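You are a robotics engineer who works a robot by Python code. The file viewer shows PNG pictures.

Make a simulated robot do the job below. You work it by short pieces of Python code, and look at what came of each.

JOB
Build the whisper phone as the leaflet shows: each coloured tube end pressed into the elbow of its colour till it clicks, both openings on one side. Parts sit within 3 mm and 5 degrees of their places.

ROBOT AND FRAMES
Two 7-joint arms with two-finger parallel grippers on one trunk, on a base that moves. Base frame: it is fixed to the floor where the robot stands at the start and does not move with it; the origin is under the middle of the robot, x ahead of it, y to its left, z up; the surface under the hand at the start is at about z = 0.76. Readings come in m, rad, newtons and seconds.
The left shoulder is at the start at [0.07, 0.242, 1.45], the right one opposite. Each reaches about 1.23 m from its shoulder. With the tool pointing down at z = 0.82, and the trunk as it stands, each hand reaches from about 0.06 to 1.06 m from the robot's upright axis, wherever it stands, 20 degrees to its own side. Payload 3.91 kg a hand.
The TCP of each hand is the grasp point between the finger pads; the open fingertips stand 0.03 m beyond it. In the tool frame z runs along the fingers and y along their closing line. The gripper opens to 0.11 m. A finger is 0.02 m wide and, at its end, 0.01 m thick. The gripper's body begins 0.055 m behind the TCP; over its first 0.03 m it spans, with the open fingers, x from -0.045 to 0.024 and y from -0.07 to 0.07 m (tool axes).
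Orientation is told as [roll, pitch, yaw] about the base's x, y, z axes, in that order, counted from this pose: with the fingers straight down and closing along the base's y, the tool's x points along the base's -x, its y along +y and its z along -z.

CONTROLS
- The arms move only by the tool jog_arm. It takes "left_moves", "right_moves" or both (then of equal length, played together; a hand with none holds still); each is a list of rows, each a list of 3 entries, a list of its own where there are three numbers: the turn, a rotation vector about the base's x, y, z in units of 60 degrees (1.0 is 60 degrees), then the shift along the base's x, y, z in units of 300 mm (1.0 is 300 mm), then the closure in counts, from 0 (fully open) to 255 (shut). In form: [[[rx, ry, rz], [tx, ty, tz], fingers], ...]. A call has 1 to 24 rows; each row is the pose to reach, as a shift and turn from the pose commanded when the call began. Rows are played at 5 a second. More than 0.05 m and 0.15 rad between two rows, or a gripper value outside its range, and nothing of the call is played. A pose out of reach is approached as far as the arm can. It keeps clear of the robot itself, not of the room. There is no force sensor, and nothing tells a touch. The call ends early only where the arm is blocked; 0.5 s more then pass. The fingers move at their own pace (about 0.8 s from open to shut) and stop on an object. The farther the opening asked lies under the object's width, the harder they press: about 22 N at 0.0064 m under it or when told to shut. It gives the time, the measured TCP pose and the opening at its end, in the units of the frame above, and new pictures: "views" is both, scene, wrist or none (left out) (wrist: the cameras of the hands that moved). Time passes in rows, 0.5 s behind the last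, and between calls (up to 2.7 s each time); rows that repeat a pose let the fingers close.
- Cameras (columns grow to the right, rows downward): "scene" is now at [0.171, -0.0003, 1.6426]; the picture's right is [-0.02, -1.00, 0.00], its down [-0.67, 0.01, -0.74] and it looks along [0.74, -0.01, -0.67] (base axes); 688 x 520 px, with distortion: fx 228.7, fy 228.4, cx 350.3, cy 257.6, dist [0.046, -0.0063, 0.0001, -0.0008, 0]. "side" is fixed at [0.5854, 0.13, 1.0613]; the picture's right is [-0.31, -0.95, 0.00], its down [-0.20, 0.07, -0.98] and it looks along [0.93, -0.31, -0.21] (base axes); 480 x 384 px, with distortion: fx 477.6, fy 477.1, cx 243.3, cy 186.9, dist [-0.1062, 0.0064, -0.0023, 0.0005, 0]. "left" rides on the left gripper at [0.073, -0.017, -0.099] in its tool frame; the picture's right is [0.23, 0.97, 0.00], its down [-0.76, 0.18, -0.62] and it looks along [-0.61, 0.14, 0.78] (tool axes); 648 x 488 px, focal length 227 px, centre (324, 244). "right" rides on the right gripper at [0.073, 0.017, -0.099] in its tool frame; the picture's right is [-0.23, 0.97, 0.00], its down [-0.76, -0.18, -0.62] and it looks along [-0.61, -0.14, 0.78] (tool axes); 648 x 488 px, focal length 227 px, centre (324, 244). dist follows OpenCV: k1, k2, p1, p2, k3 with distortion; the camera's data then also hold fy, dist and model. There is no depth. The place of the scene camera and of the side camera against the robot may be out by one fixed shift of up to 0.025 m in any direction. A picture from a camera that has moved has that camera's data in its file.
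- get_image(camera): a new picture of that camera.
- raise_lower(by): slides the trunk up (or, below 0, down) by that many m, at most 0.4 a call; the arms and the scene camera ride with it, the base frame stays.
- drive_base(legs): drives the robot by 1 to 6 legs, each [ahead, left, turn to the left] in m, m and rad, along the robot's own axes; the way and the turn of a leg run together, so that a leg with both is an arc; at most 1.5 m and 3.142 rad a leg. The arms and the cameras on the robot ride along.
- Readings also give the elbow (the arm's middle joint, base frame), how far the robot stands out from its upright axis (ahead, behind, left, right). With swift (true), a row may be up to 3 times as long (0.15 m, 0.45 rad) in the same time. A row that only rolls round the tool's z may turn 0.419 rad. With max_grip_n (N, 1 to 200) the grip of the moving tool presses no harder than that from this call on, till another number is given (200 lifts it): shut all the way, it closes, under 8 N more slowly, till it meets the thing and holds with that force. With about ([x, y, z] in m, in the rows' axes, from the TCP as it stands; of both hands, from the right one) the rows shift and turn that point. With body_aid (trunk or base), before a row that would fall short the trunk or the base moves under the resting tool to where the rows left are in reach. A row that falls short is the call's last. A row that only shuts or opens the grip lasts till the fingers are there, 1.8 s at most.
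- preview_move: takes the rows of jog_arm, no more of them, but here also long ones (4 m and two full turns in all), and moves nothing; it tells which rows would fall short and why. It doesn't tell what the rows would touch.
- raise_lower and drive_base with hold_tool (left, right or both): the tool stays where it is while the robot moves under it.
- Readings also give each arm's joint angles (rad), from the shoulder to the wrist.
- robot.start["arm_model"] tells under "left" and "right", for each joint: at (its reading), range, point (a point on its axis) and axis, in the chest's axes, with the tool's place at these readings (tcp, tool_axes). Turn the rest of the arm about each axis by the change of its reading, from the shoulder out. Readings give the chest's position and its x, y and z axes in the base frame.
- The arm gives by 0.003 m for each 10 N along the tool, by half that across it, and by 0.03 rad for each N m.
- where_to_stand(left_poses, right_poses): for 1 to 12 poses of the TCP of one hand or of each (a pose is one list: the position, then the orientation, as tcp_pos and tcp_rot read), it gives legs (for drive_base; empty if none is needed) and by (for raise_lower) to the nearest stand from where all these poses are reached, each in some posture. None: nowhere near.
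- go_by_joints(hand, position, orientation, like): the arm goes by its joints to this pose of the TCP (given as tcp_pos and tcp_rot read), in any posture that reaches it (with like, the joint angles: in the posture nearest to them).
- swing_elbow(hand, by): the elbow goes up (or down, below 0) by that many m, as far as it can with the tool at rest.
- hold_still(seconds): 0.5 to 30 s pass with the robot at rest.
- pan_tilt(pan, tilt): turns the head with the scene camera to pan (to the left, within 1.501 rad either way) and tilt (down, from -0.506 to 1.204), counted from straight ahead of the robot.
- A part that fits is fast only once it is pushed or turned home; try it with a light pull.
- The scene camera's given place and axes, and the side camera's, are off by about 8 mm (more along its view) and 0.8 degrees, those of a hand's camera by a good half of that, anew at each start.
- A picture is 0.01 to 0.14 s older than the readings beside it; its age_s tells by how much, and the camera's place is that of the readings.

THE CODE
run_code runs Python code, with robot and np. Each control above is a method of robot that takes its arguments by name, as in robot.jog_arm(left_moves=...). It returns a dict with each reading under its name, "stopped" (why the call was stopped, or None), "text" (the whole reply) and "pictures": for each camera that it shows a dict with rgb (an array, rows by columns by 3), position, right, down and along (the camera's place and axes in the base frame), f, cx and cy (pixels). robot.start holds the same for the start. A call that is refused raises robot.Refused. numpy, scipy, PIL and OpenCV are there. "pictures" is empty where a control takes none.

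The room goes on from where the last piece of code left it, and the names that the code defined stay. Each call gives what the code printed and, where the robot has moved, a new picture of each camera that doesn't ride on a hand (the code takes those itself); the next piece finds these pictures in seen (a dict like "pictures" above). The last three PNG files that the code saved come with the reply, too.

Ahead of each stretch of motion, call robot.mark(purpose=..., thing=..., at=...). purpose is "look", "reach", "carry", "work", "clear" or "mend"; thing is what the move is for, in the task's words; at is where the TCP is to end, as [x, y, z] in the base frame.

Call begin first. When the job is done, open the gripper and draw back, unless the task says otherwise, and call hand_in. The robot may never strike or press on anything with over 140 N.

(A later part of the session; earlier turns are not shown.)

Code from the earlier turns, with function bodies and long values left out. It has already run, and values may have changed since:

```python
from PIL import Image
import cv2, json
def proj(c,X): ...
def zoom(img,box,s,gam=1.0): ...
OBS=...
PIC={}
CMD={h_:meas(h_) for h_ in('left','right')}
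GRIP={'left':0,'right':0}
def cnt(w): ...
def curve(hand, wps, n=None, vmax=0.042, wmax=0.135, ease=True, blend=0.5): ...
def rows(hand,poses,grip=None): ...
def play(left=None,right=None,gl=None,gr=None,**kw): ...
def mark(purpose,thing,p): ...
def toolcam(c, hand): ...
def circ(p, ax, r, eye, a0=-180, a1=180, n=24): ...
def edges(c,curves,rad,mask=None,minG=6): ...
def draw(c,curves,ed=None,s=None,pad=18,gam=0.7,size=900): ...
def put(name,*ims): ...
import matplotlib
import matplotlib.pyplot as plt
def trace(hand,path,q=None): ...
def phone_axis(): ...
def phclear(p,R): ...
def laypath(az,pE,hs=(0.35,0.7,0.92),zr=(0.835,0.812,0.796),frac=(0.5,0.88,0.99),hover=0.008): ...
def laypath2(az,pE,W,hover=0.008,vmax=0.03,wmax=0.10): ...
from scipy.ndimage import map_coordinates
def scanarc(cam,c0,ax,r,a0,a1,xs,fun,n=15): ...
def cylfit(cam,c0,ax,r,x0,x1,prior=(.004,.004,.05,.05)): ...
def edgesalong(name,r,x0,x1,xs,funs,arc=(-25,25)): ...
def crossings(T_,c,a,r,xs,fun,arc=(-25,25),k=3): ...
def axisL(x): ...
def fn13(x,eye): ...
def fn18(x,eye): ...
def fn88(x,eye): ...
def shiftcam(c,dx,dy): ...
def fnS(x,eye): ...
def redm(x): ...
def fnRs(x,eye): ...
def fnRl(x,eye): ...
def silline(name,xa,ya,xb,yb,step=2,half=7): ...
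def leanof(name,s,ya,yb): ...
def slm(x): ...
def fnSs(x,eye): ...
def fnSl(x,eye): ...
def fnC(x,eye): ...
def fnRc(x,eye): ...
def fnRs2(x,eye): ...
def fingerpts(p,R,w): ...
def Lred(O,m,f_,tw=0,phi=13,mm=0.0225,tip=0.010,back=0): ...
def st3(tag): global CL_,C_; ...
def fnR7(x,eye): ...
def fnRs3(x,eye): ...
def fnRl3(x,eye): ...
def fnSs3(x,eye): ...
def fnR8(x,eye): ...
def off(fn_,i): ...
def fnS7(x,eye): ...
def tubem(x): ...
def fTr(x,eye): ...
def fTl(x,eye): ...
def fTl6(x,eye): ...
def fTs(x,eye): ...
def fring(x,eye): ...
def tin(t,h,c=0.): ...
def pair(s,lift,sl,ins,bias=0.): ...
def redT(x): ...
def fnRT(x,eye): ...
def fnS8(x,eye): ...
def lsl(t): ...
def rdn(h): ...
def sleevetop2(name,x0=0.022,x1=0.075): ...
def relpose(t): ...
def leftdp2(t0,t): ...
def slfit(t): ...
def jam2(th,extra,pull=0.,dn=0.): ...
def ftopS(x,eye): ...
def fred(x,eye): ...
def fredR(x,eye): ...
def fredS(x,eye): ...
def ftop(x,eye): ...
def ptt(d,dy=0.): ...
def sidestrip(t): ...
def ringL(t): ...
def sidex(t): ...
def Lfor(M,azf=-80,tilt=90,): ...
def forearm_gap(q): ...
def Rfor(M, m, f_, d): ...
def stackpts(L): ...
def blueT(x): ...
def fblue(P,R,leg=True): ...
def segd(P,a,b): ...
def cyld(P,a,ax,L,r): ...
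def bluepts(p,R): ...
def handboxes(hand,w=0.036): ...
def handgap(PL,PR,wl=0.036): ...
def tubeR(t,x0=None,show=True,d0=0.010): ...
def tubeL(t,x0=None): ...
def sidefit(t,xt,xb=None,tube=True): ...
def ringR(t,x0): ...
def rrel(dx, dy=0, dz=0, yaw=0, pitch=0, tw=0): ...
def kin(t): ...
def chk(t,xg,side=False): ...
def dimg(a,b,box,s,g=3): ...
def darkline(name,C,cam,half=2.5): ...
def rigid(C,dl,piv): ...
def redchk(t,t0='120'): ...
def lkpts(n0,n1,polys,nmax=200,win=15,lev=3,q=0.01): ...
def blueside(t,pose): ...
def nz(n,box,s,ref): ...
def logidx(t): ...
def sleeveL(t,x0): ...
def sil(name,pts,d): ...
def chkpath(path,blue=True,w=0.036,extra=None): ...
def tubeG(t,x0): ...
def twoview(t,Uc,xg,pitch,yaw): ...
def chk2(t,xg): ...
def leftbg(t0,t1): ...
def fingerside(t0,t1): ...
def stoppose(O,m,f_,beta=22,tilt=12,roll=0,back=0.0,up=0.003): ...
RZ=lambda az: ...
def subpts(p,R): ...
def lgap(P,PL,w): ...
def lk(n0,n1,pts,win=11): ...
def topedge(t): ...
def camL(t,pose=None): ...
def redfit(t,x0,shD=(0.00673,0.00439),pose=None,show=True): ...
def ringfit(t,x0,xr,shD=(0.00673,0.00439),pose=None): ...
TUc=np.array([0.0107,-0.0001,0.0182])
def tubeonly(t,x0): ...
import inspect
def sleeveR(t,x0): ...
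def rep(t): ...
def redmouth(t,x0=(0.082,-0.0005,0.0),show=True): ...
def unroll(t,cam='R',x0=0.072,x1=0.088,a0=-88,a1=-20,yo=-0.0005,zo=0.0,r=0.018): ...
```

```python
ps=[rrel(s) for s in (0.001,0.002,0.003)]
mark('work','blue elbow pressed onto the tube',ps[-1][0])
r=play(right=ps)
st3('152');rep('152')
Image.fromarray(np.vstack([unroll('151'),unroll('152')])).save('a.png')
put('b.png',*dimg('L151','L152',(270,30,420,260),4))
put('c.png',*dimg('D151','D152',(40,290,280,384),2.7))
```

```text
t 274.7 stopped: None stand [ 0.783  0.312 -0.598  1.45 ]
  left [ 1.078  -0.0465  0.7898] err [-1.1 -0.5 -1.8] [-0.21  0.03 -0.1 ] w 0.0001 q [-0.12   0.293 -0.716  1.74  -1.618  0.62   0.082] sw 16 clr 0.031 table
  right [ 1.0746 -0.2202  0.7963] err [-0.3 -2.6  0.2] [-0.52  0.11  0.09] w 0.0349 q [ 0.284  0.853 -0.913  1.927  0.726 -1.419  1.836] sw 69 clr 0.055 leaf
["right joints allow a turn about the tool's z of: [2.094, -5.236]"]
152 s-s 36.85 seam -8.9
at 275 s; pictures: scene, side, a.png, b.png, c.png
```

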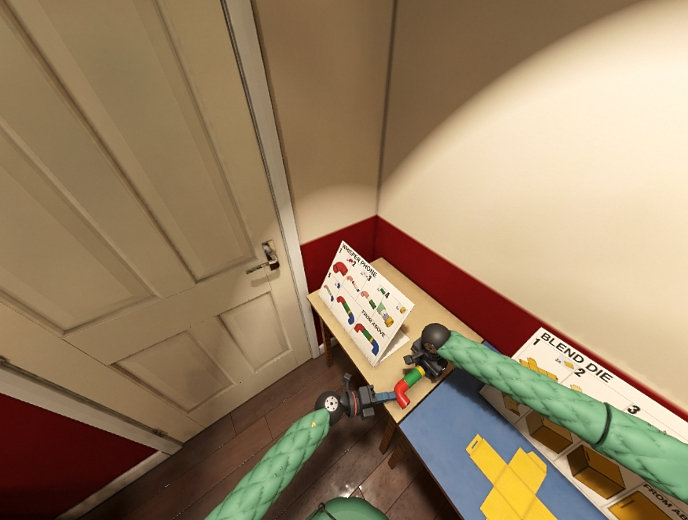

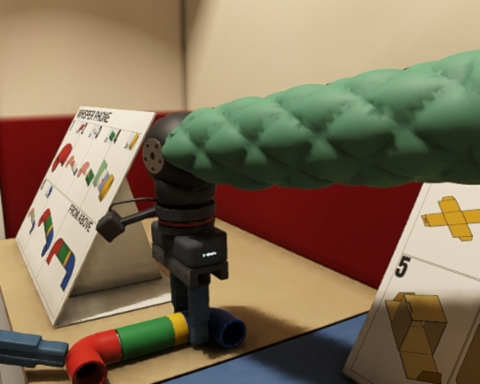

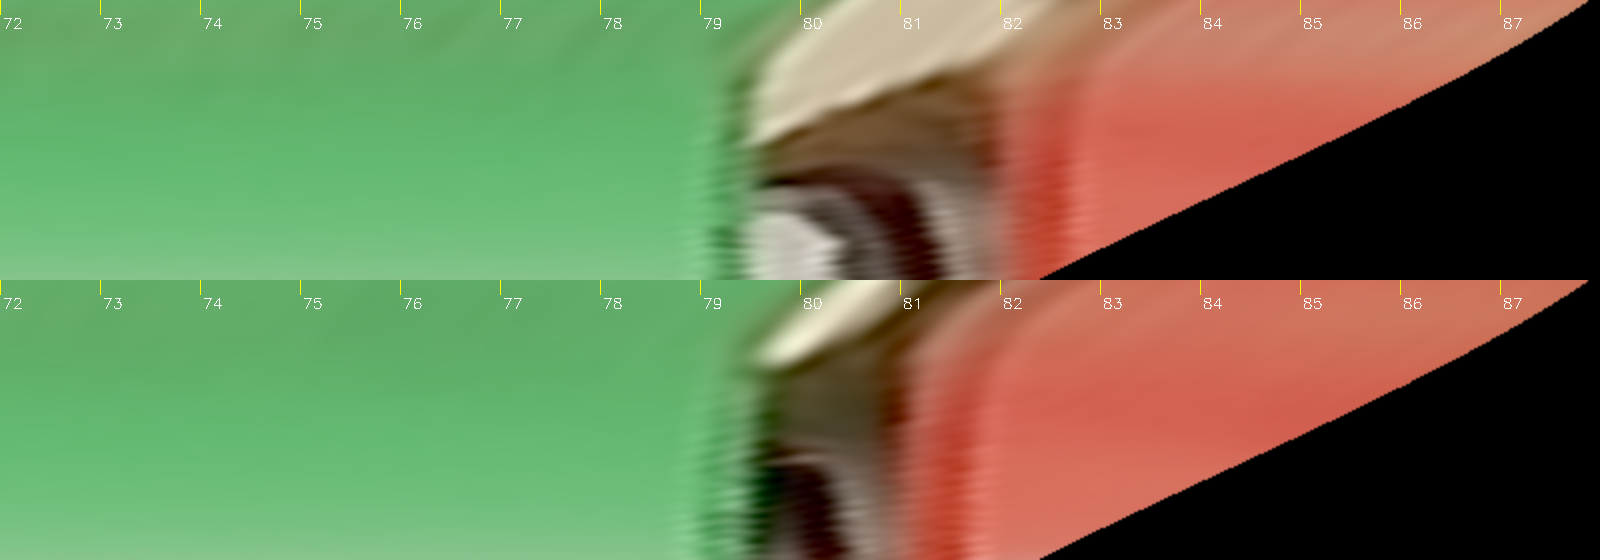

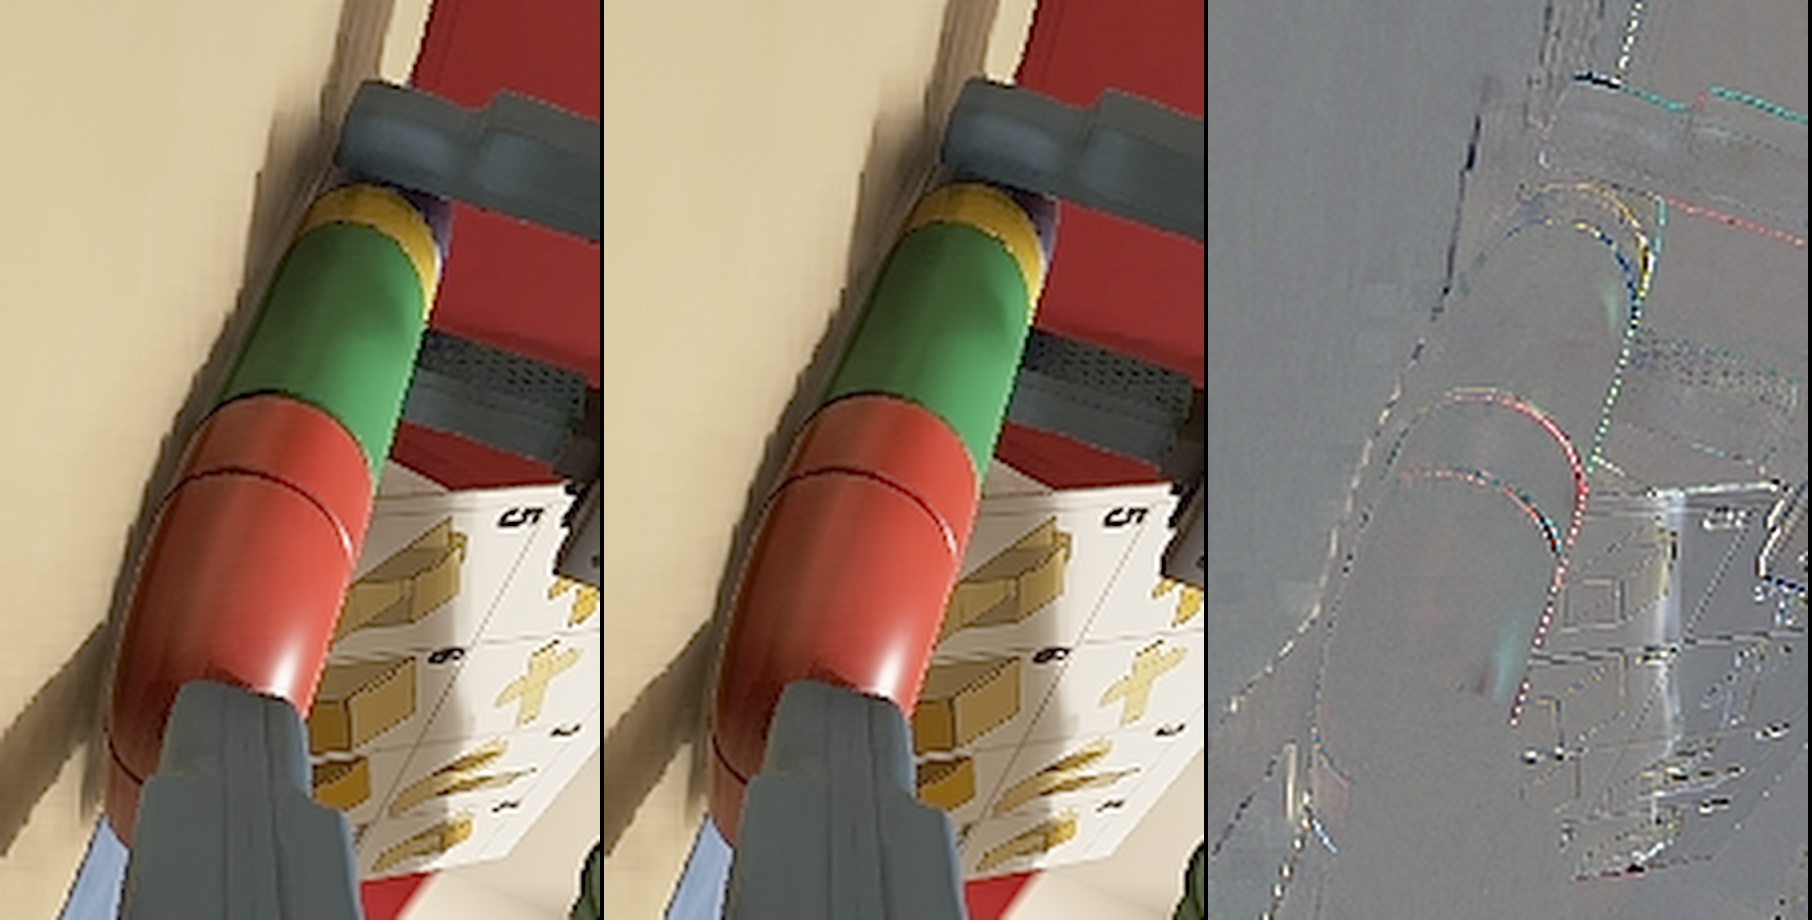

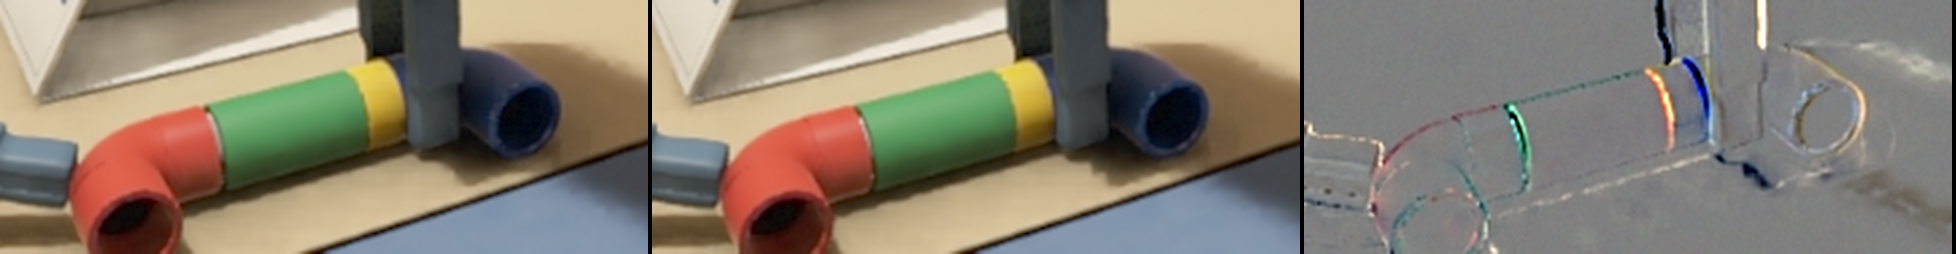

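```python
def redx(t,a0=-55,a1=-35):
    T_=toolcam(PIC['R'+t],'right');arc=circ(np.array([0.09,TUc[1]-0.0005,TUc[2]]),np.array([1.,0,0]),0.018,T_['position'],a0,a1,21)[0];arc[:,0]=0
    xs=np.arange(0.078,0.0845,0.00002);im=T_['f32'][...,0]-T_['f32'][...,1]
    v=np.array([map_coordinates(im,proj(T_,arc+[x+TUc[0],0,0])[:,::-1].T,order=1,mode='nearest').mean() for x in xs])
    j=np.where(v>0.7*v.max())[0][0];return round(xs[j]*1e3,2)
print(redx('151'),redx('152'))
ps=[rrel(s) for s in (0.0008,0.0015)]
mark('work','blue elbow pressed onto the tube',ps[-1][0])
r=play(right=ps)
st3('153');rep('153');print(redx('153'))
Image.fromarray(np.vstack([unroll('152'),unroll('153')])).save('a.png')
put('b.png',*dimg('L152','L153',(270,30,420,260),4))
put('c.png',*dimg('D152','D153',(40,290,280,384),2.7))
```

```text
82.12 81.16
t 275.6 stopped: None stand [ 0.784  0.311 -0.598  1.45 ]
  left [ 1.0774 -0.0445  0.7894] err [-1.7  1.5 -2.2] [-0.19  0.08 -0.1 ] w 0.0001 q [-0.122  0.295 -0.716  1.738 -1.616  0.62   0.079] sw 16 clr 0.032 table
  right [ 1.0741 -0.2175  0.7961] err [-0.8 -1.3  0. ] [-0.52  0.11  0.09] w 0.0349 q [ 0.293  0.857 -0.927  1.927  0.728 -1.412  1.843] sw 70 clr 0.055 leaf
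["right joints allow a turn about the tool's z of: [2.094, -5.236]"]
153 s-s 36.75 seam -8.9
81.16
at 276 s; pictures: scene, side, a.png, b.png, c.png
```

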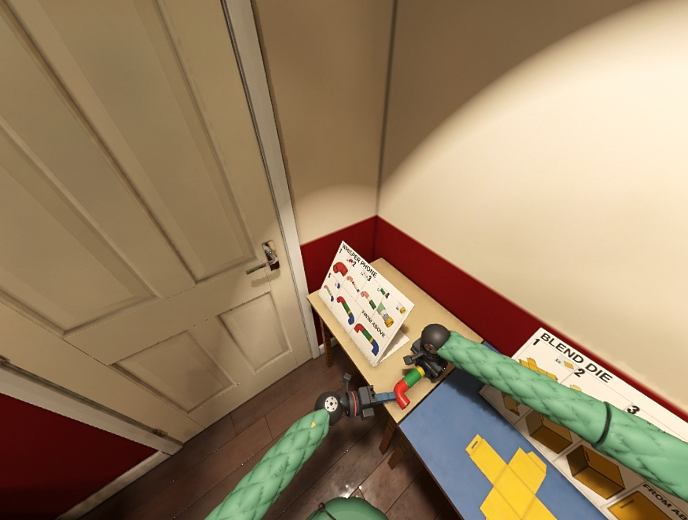

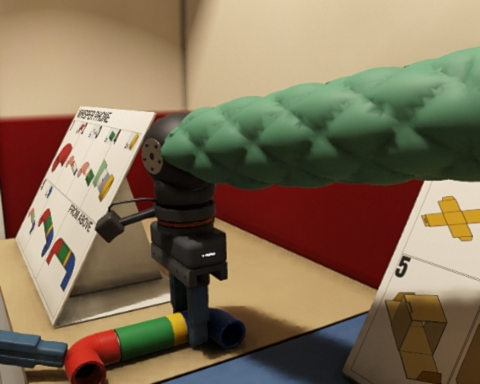

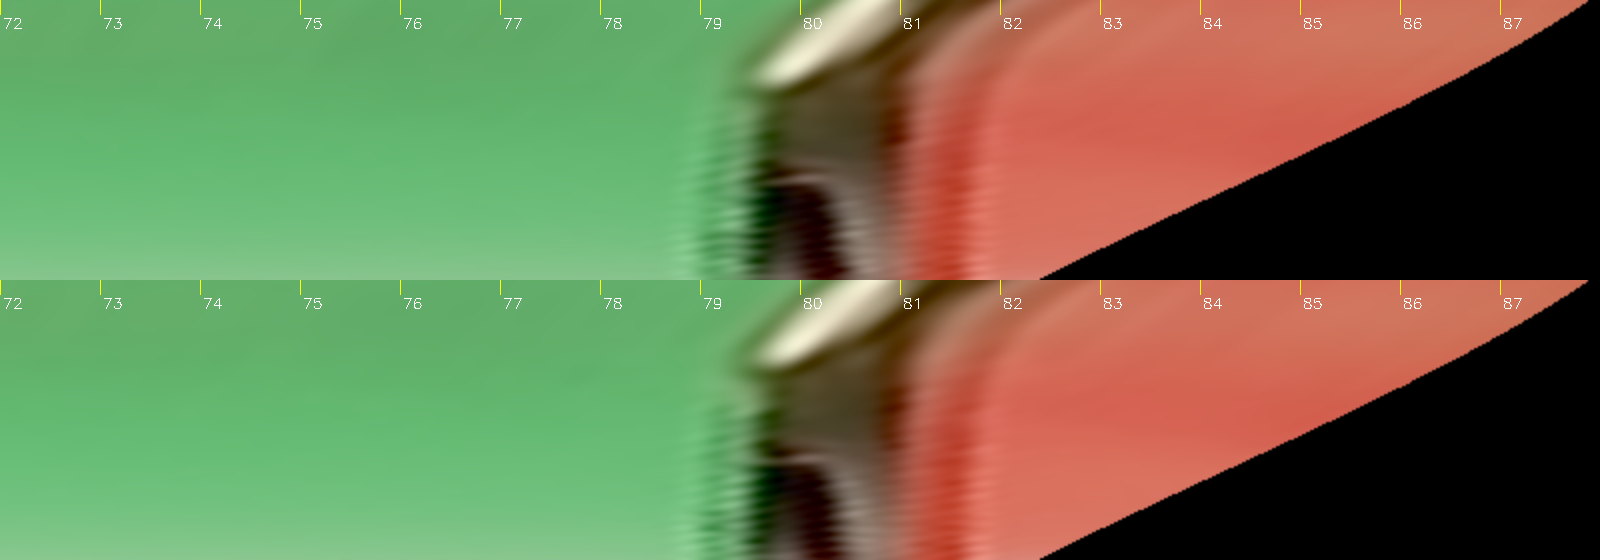

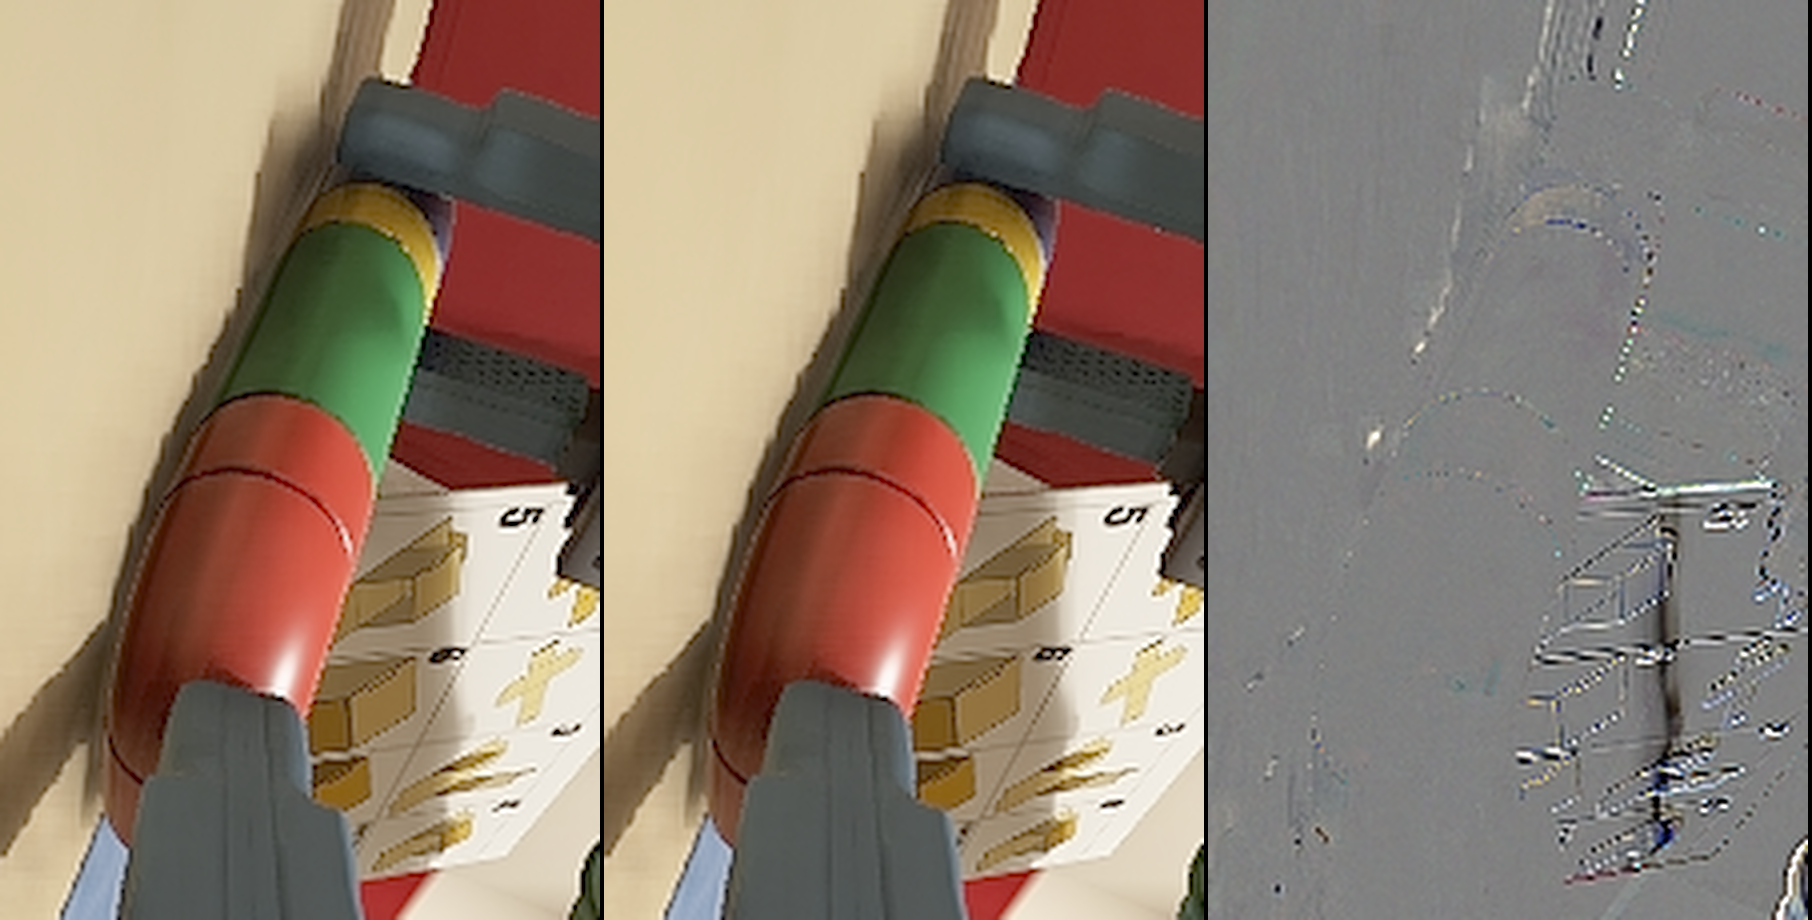

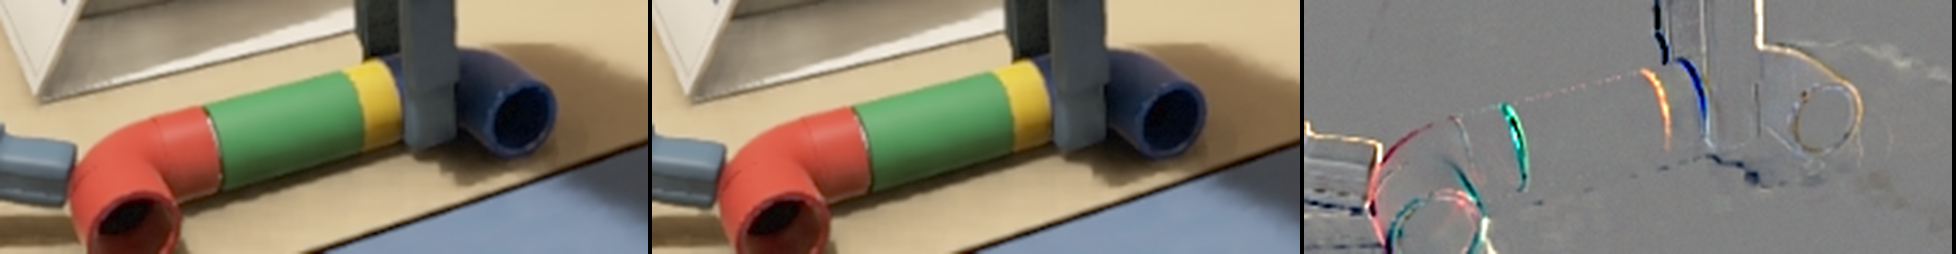

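```python
P153=CMD['right']
ps=[rrel(s) for s in (-0.0015,-0.0035,-0.005,-0.0065,-0.008)]
mark('work','light pull on the blue elbow to try the clicks',ps[-1][0])
r=play(right=ps)
st3('154');rep('154');print(redx('154'))
Image.fromarray(np.vstack([unroll('153'),unroll('154')])).save('a.png')
put('b.png',*dimg('R153','R154',(200,0,400,300),3))
put('c.png',*dimg('D153','D154',(40,290,280,384),2.7))
```

```text
t 276.8 stopped: None stand [ 0.784  0.311 -0.597  1.45 ]
  left [ 1.0783 -0.0475  0.7897] err [-0.7 -1.5 -1.9] [-0.32  0.07  0.01] w 0.0001 q [-0.12   0.291 -0.716  1.737 -1.616  0.62   0.077] sw 15 clr 0.03 table
  right [ 1.0748 -0.2255  0.796 ] err [-0.1 -1.3 -0.1] [-0.23  0.06 -0.08] w 0.0349 q [ 0.295  0.862 -0.922  1.92   0.738 -1.407  1.833] sw 70 clr 0.056 leaf
["right joints allow a turn about the tool's z of: [2.269, -5.236]"]
154 s-s 38.55 seam -8.9
81.2
at 277 s; pictures: scene, side, a.png, b.png, c.png
```

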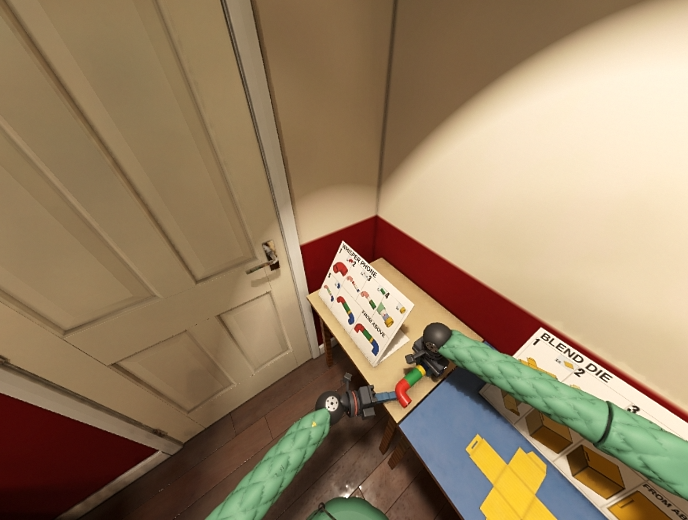

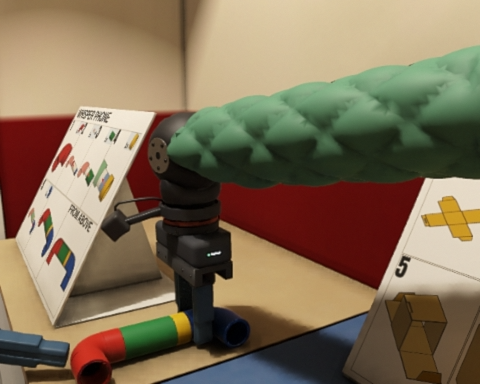

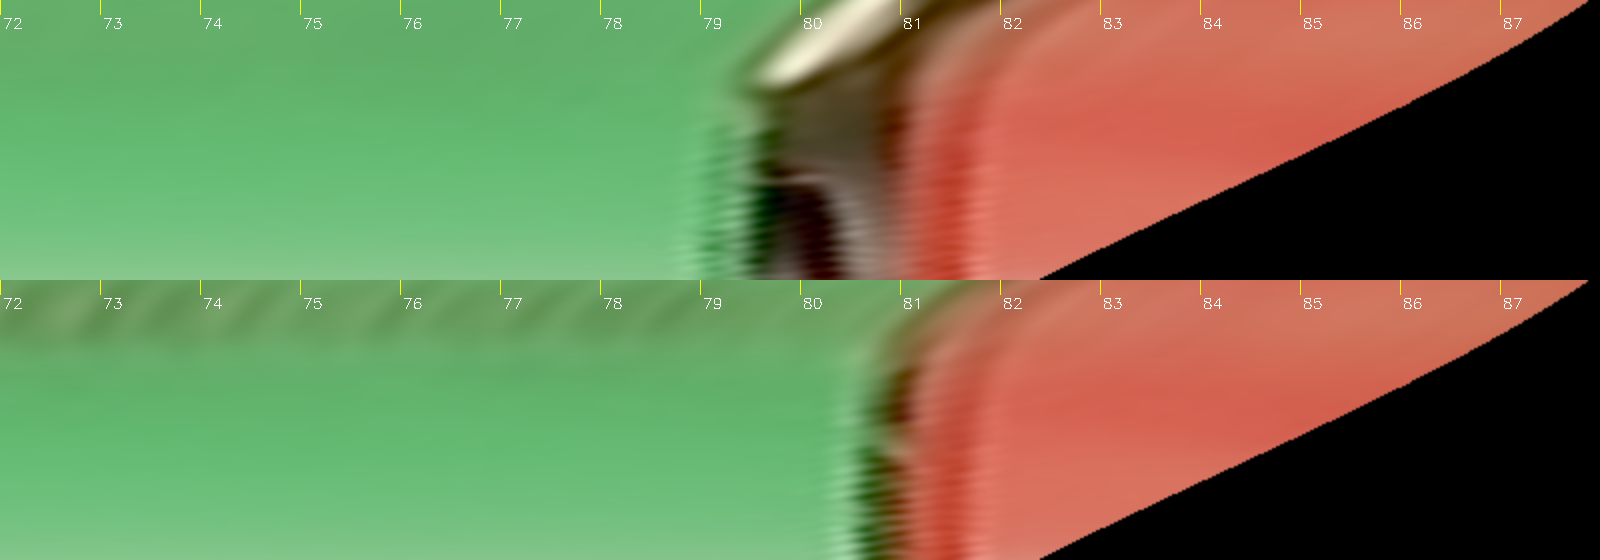

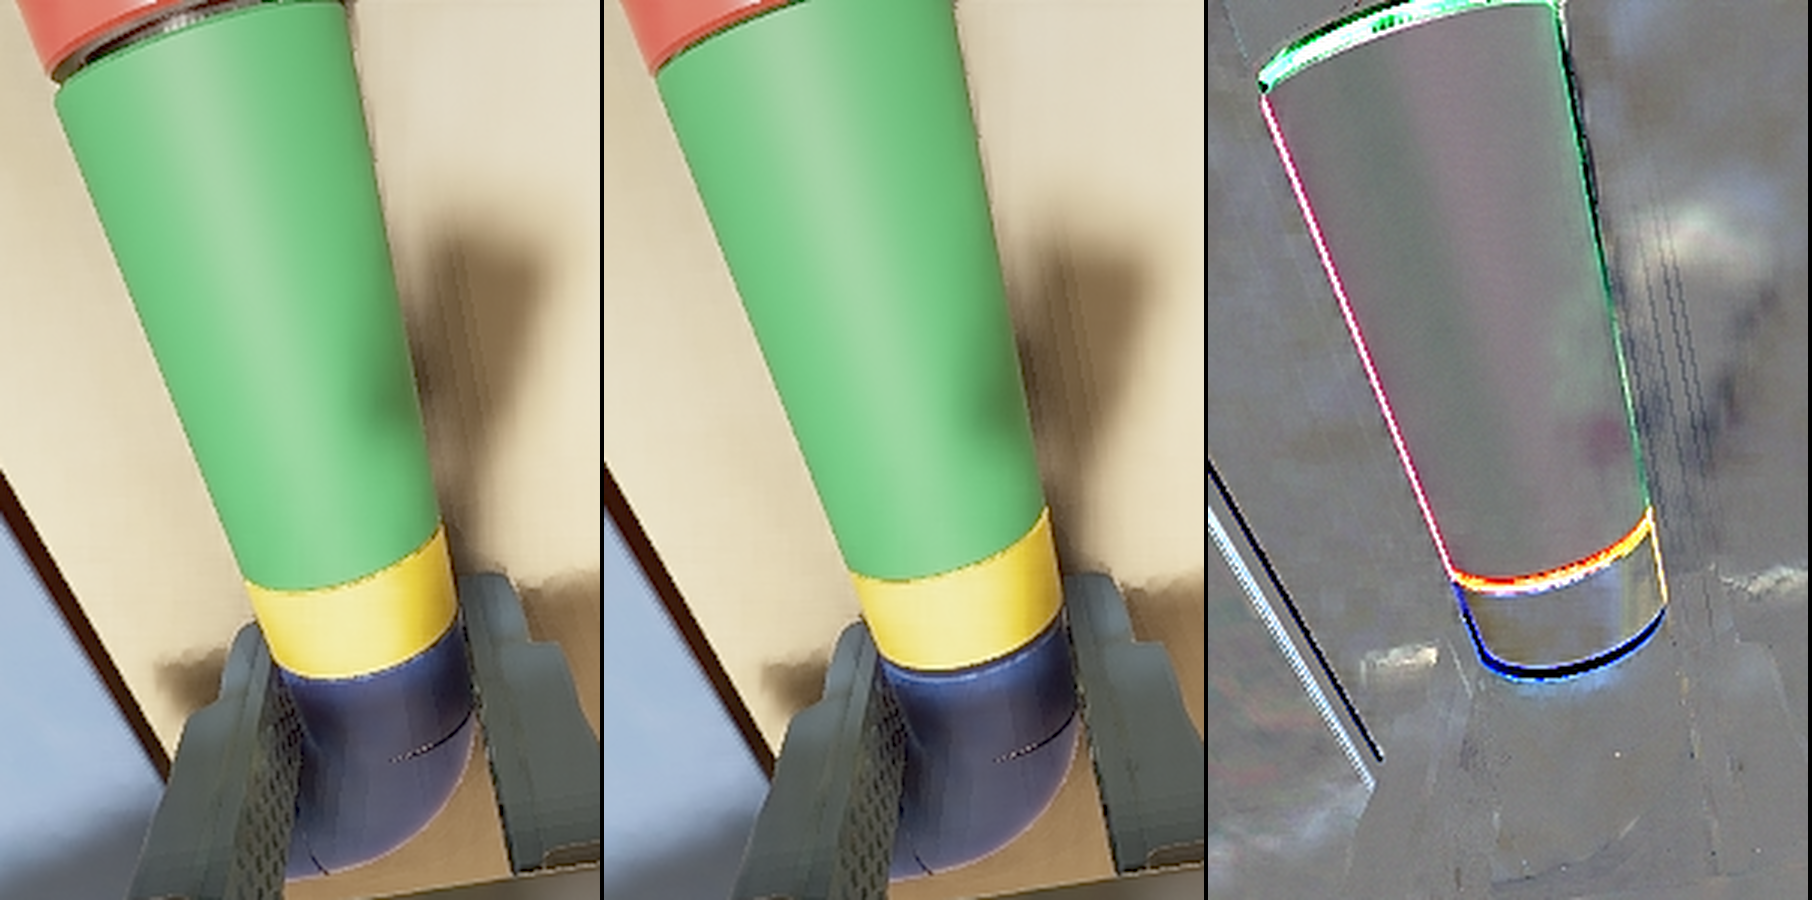

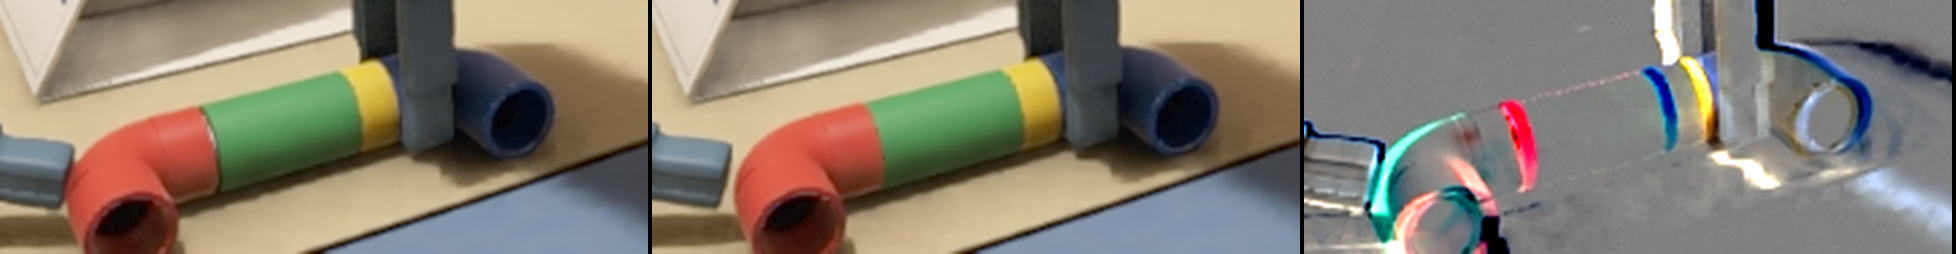

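```python
pR,RR=CMD['right'];pL,RL=CMD['left']
endR=(pR+np.array([-0.07,-0.02,0.16]),RR)
mark('clear','whisper phone',endR[0])
r=play(right=[CMD['right']],gr=cnt(0.049))
st3('155');print(redx('155'))
put('b.png',*dimg('R154','R155',(200,0,400,300),3))
put('c.png',*dimg('D154','D155',(40,290,280,384),2.7))
print(OBS)
```

```text
t 277.6 stopped: None stand [ 0.784  0.31  -0.598  1.449]
  left [ 1.0783 -0.0475  0.7897] err [-0.7 -1.5 -1.9] [-0.22  0.03  0.01] w 0.0001 q [-0.12   0.291 -0.716  1.737 -1.616  0.62   0.077] sw 15 clr 0.029 table
  right [ 1.0756 -0.2257  0.7957] err [ 0.7 -1.5 -0.4] [ 0.   -0.   -0.08] w 0.049 q [ 0.293  0.862 -0.918  1.918  0.744 -1.403  1.829] sw 70 clr 0.056 leaf
["right joints allow a turn about the tool's z of: [2.269, -5.236]"]
82.1
{'leaf': (array([ 1.3885, -0.147 ,  0.8925]), array([[ 1.        ,  0.        ,  0.        ],
       [ 0.        , -0.50245032, -0.86460608],
       [ 0.        ,  0.86460608, -0.50245032]]), array([0.2165    , 0.15324898, 0.004     ])), 'strut': (array([ 1.2865, -0.2265,  0.86  ]), array([[ 1.        ,  0.        ,  0.        ],
       [ 0.        ,  0.34287419, -0.93938133],
       [ 0.        ,  0.93938133,  0.34287419]]), array([0.0035    , 0.10645304, 0.004     ])), 'blend': (array([ 0.706 , -0.3885,  0.8935]), array([[ 1.        ,  0.        ,  0.        ],
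       [ 0.        , -0.49718845, -0.86764258],
       [ 0.        ,  0.86764258, -0.49718845]]), array([0.216    , 0.1538652, 0.004    ])), 'wall': (array([ 1.   , -1.012,  1.   ]), array([[1., 0., 0.],
       [0., 1., 0.],
       [0., 0., 1.]]), array([3. , 0.5, 2. ])), 'far': (array([2.195, 0.   , 1.   ]), array([[1., 0., 0.],
       [0., 1., 0.],
       [0., 0., 1.]]), array([0.5, 3. , 2. ])), 'handle': (array([1.67, 0.11, 1.02]), array([[1., 0., 0.],
       [0., 1., 0.],
       [0., 0., 1.]]), array([0.05, 0.09, 0.06])), 'table': (array([ 1.01 , -0.267,  0.382]), array([[1., 0., 0.],
       [0., 1., 0.],
       [0., 0., 1.]]), array([0.62 , 0.242, 0.382])), 'strut2': (array([ 1.495 , -0.2265,  0.86  ]), array([[ 1.        ,  0.        ,  0.        ],
       [ 0.        ,  0.34287419, -0.93938133],
       [ 0.        ,  0.93938133,  0.34287419]]), array([0.005     , 0.10645304, 0.004     ]))}
at 278 s; pictures: scene, side, b.png, c.png
```

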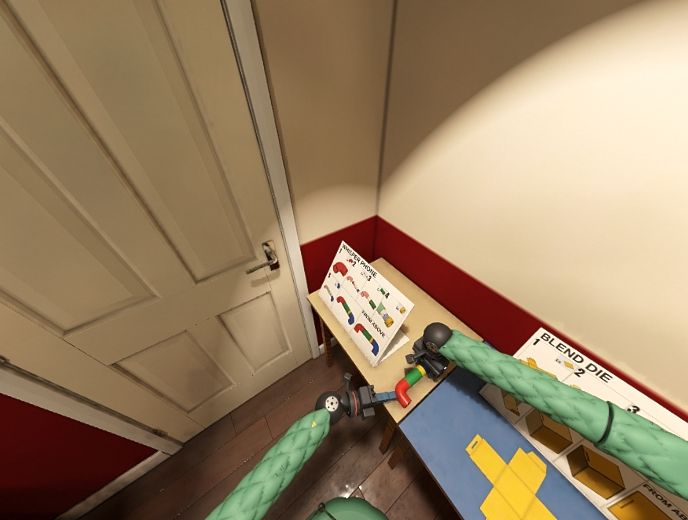

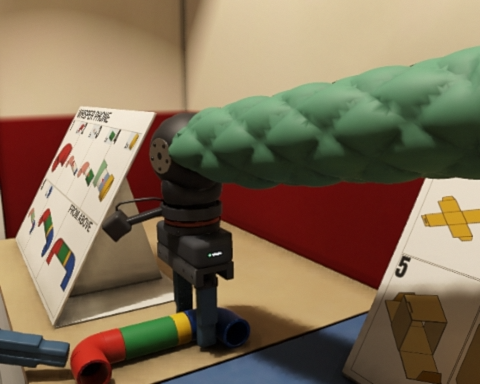

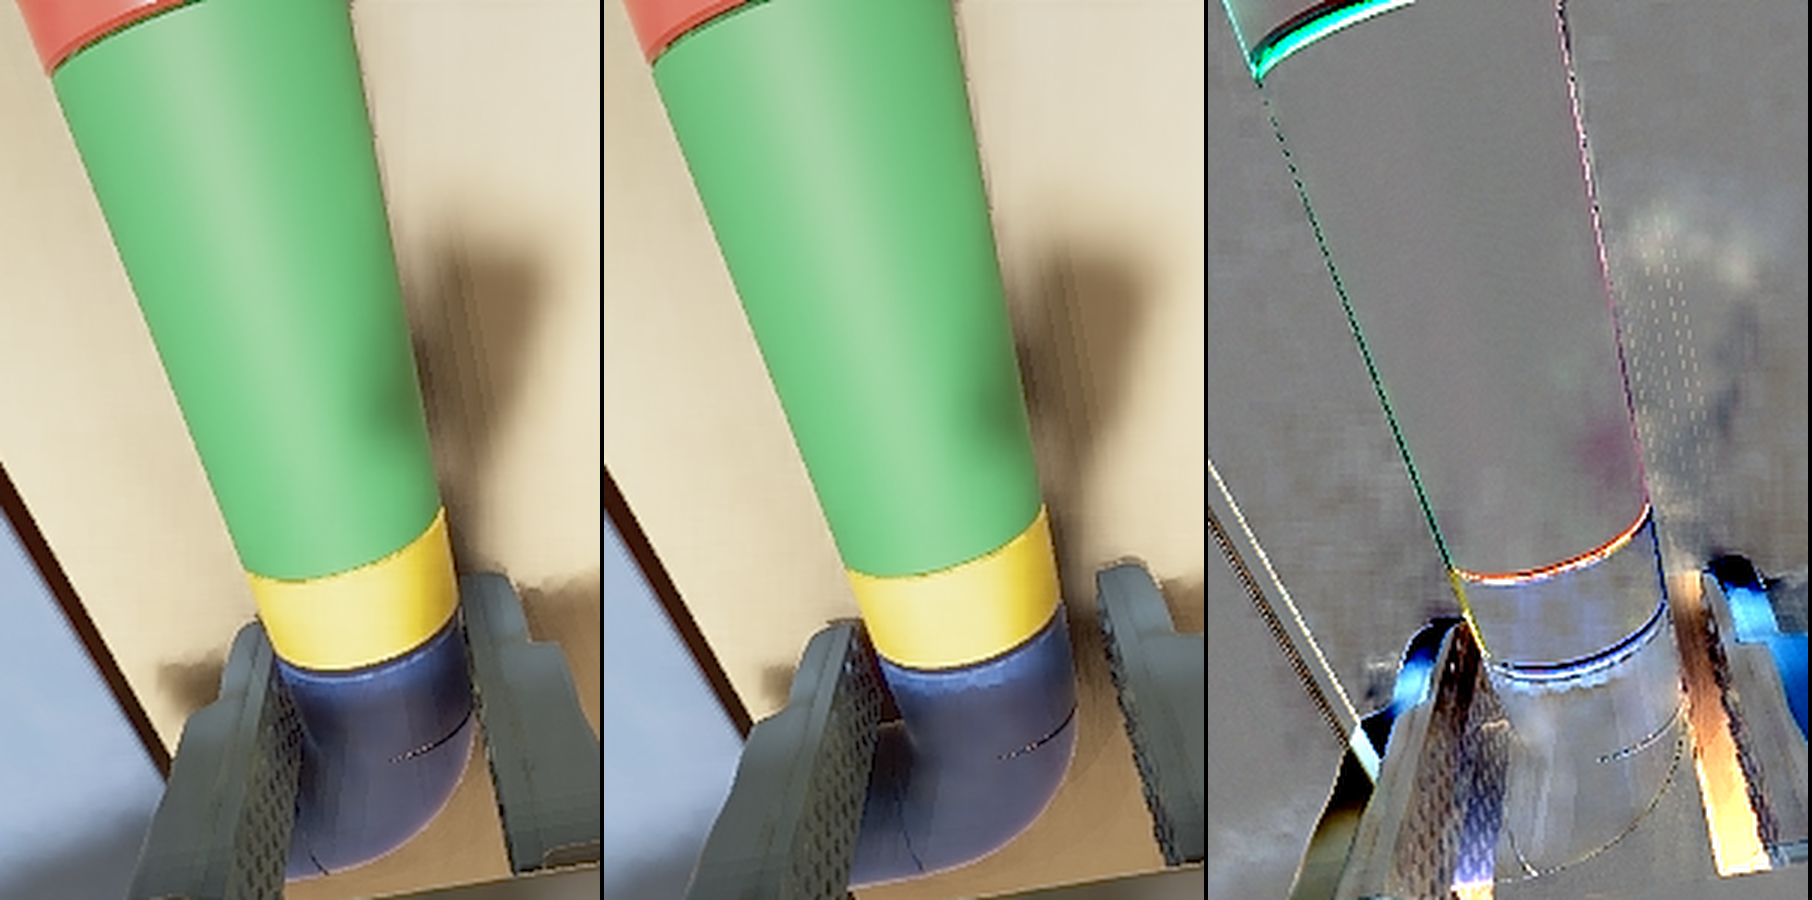

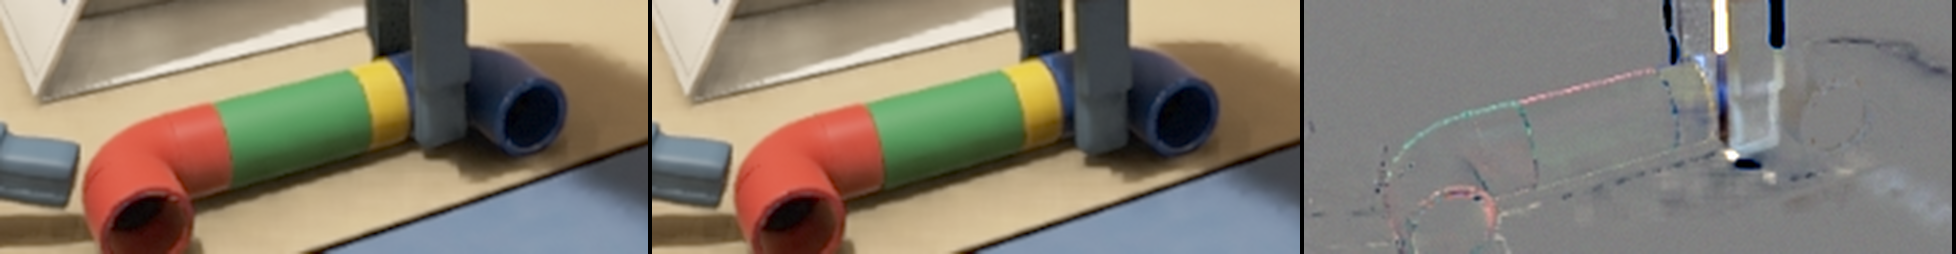

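```python
pR,RR=CMD['right'];pL,RL=CMD['left']
wR=[(pR+np.array([0,0,0.06]),RR),(pR+np.array([-0.03,0.0,0.17]),RR)]
wL=[(pL-0.04*RL[:,2]+np.array([0,0,0.005]),RL),(pL-0.10*RL[:,2]+np.array([-0.06,0.02,0.11]),RL)]
pr_=curve('right',wR,n=8,blend=0.3);pl_=curve('left',wL,n=8,blend=0.3)
for a,b in zip(pl_,pr_): print(np.round(a[0],3),np.round(b[0],3))
trace('right',pr_);trace('left',pl_)
pv=robot.preview_move(left_moves=rows('left',pl_),right_moves=rows('right',pr_));print(pv['text'])
```

```text
[ 1.083 -0.035  0.796] [ 1.075 -0.224  0.808]
[ 1.088 -0.016  0.807] [ 1.075 -0.224  0.83 ]
[1.086 0.003 0.827] [ 1.072 -0.224  0.856]
[1.08  0.018 0.849] [ 1.068 -0.224  0.882]
[1.072 0.032 0.871] [ 1.061 -0.224  0.908]
[1.065 0.046 0.893] [ 1.054 -0.224  0.933]
[1.059 0.058 0.912] [ 1.048 -0.224  0.955]
[1.056 0.065 0.922] [ 1.045 -0.224  0.966]
[(70, 53, 'le'), (70, 48, 'le'), (70, 41, 'le'), (70, 38, 'le'), (71, 39, 'le'), (71, 44, 'le'), (72, 51, 'le'), (72, 56, 'le')] [ 0.35  1.01 -0.82  2.2   0.92 -1.59  1.92]
[(17, 44, 'ta'), (19, 65, 'ta'), (21, 89, 'ta'), (22, 111, 'ta'), (23, 134, 'ta'), (24, 158, 'ta'), (24, 179, 'ta'), (25, 190, 'ta')] [-0.27  0.5  -0.67  2.14 -1.8   0.61  0.39]
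every row is in reach
at 278 s; pictures: scene, side
```

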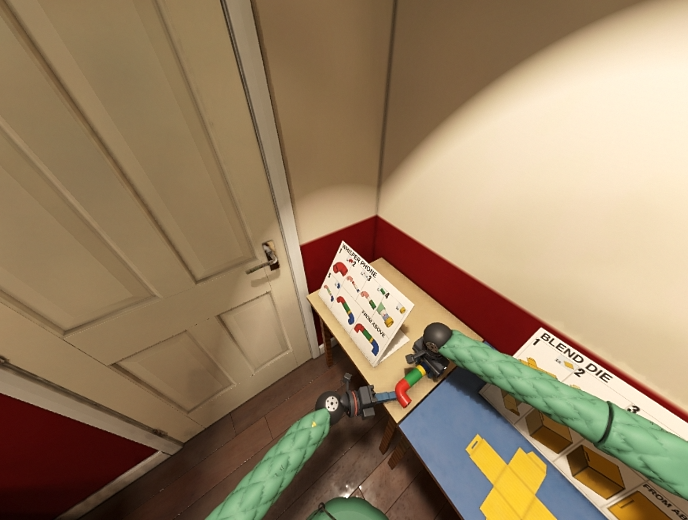

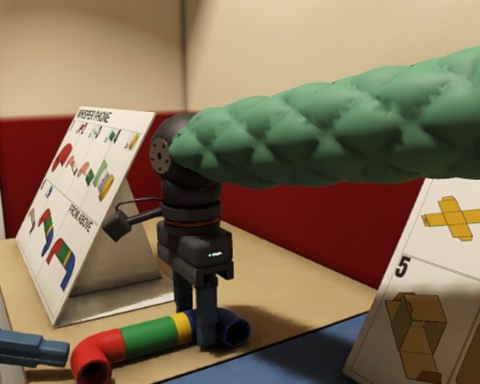

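```python
mark('clear','whisper phone',pr_[-1][0])
g0=GRIP['right']
r=play(left=pl_,right=pr_,gl=[255,255,255,190,110,40,0,0],gr=[g0,g0,g0,80,30,0,0,0])
st3('156')
put('a.png',zoom(PIC['R156']['f32'],(0,0,648,488),1.5,0.7),zoom(PIC['L156']['f32'],(0,0,648,488),1.5,0.7))
put('b.png',zoom(PIC['D156']['f32'],(50,290,280,384),8,0.7))
put('c.png',*dimg('D155','D156',(40,290,280,384),2.7))
```

```text
t 279.6 stopped: None stand [ 0.783  0.313 -0.598  1.45 ]
  left [1.0541 0.064  0.925 ] err [-1.6 -0.8  2.6] [0.09 0.02 0.19] w 0.1098 q [-0.274  0.496 -0.665  2.154 -1.826  0.613  0.405] sw 24 clr 0.192 table
  right [ 1.0459 -0.2231  0.9684] err [1.  1.1 2.3] [ 0.   -0.17  0.15] w 0.1099 q [ 0.347  1.014 -0.805  2.217  0.922 -1.595  1.923] sw 72 clr 0.062 leaf
["left joints allow a turn about the tool's z of: [4.712, -2.793]", "right joints allow a turn about the tool's z of: [1.396, -5.061]"]
at 280 s; pictures: scene, side, a.png, b.png, c.png
```

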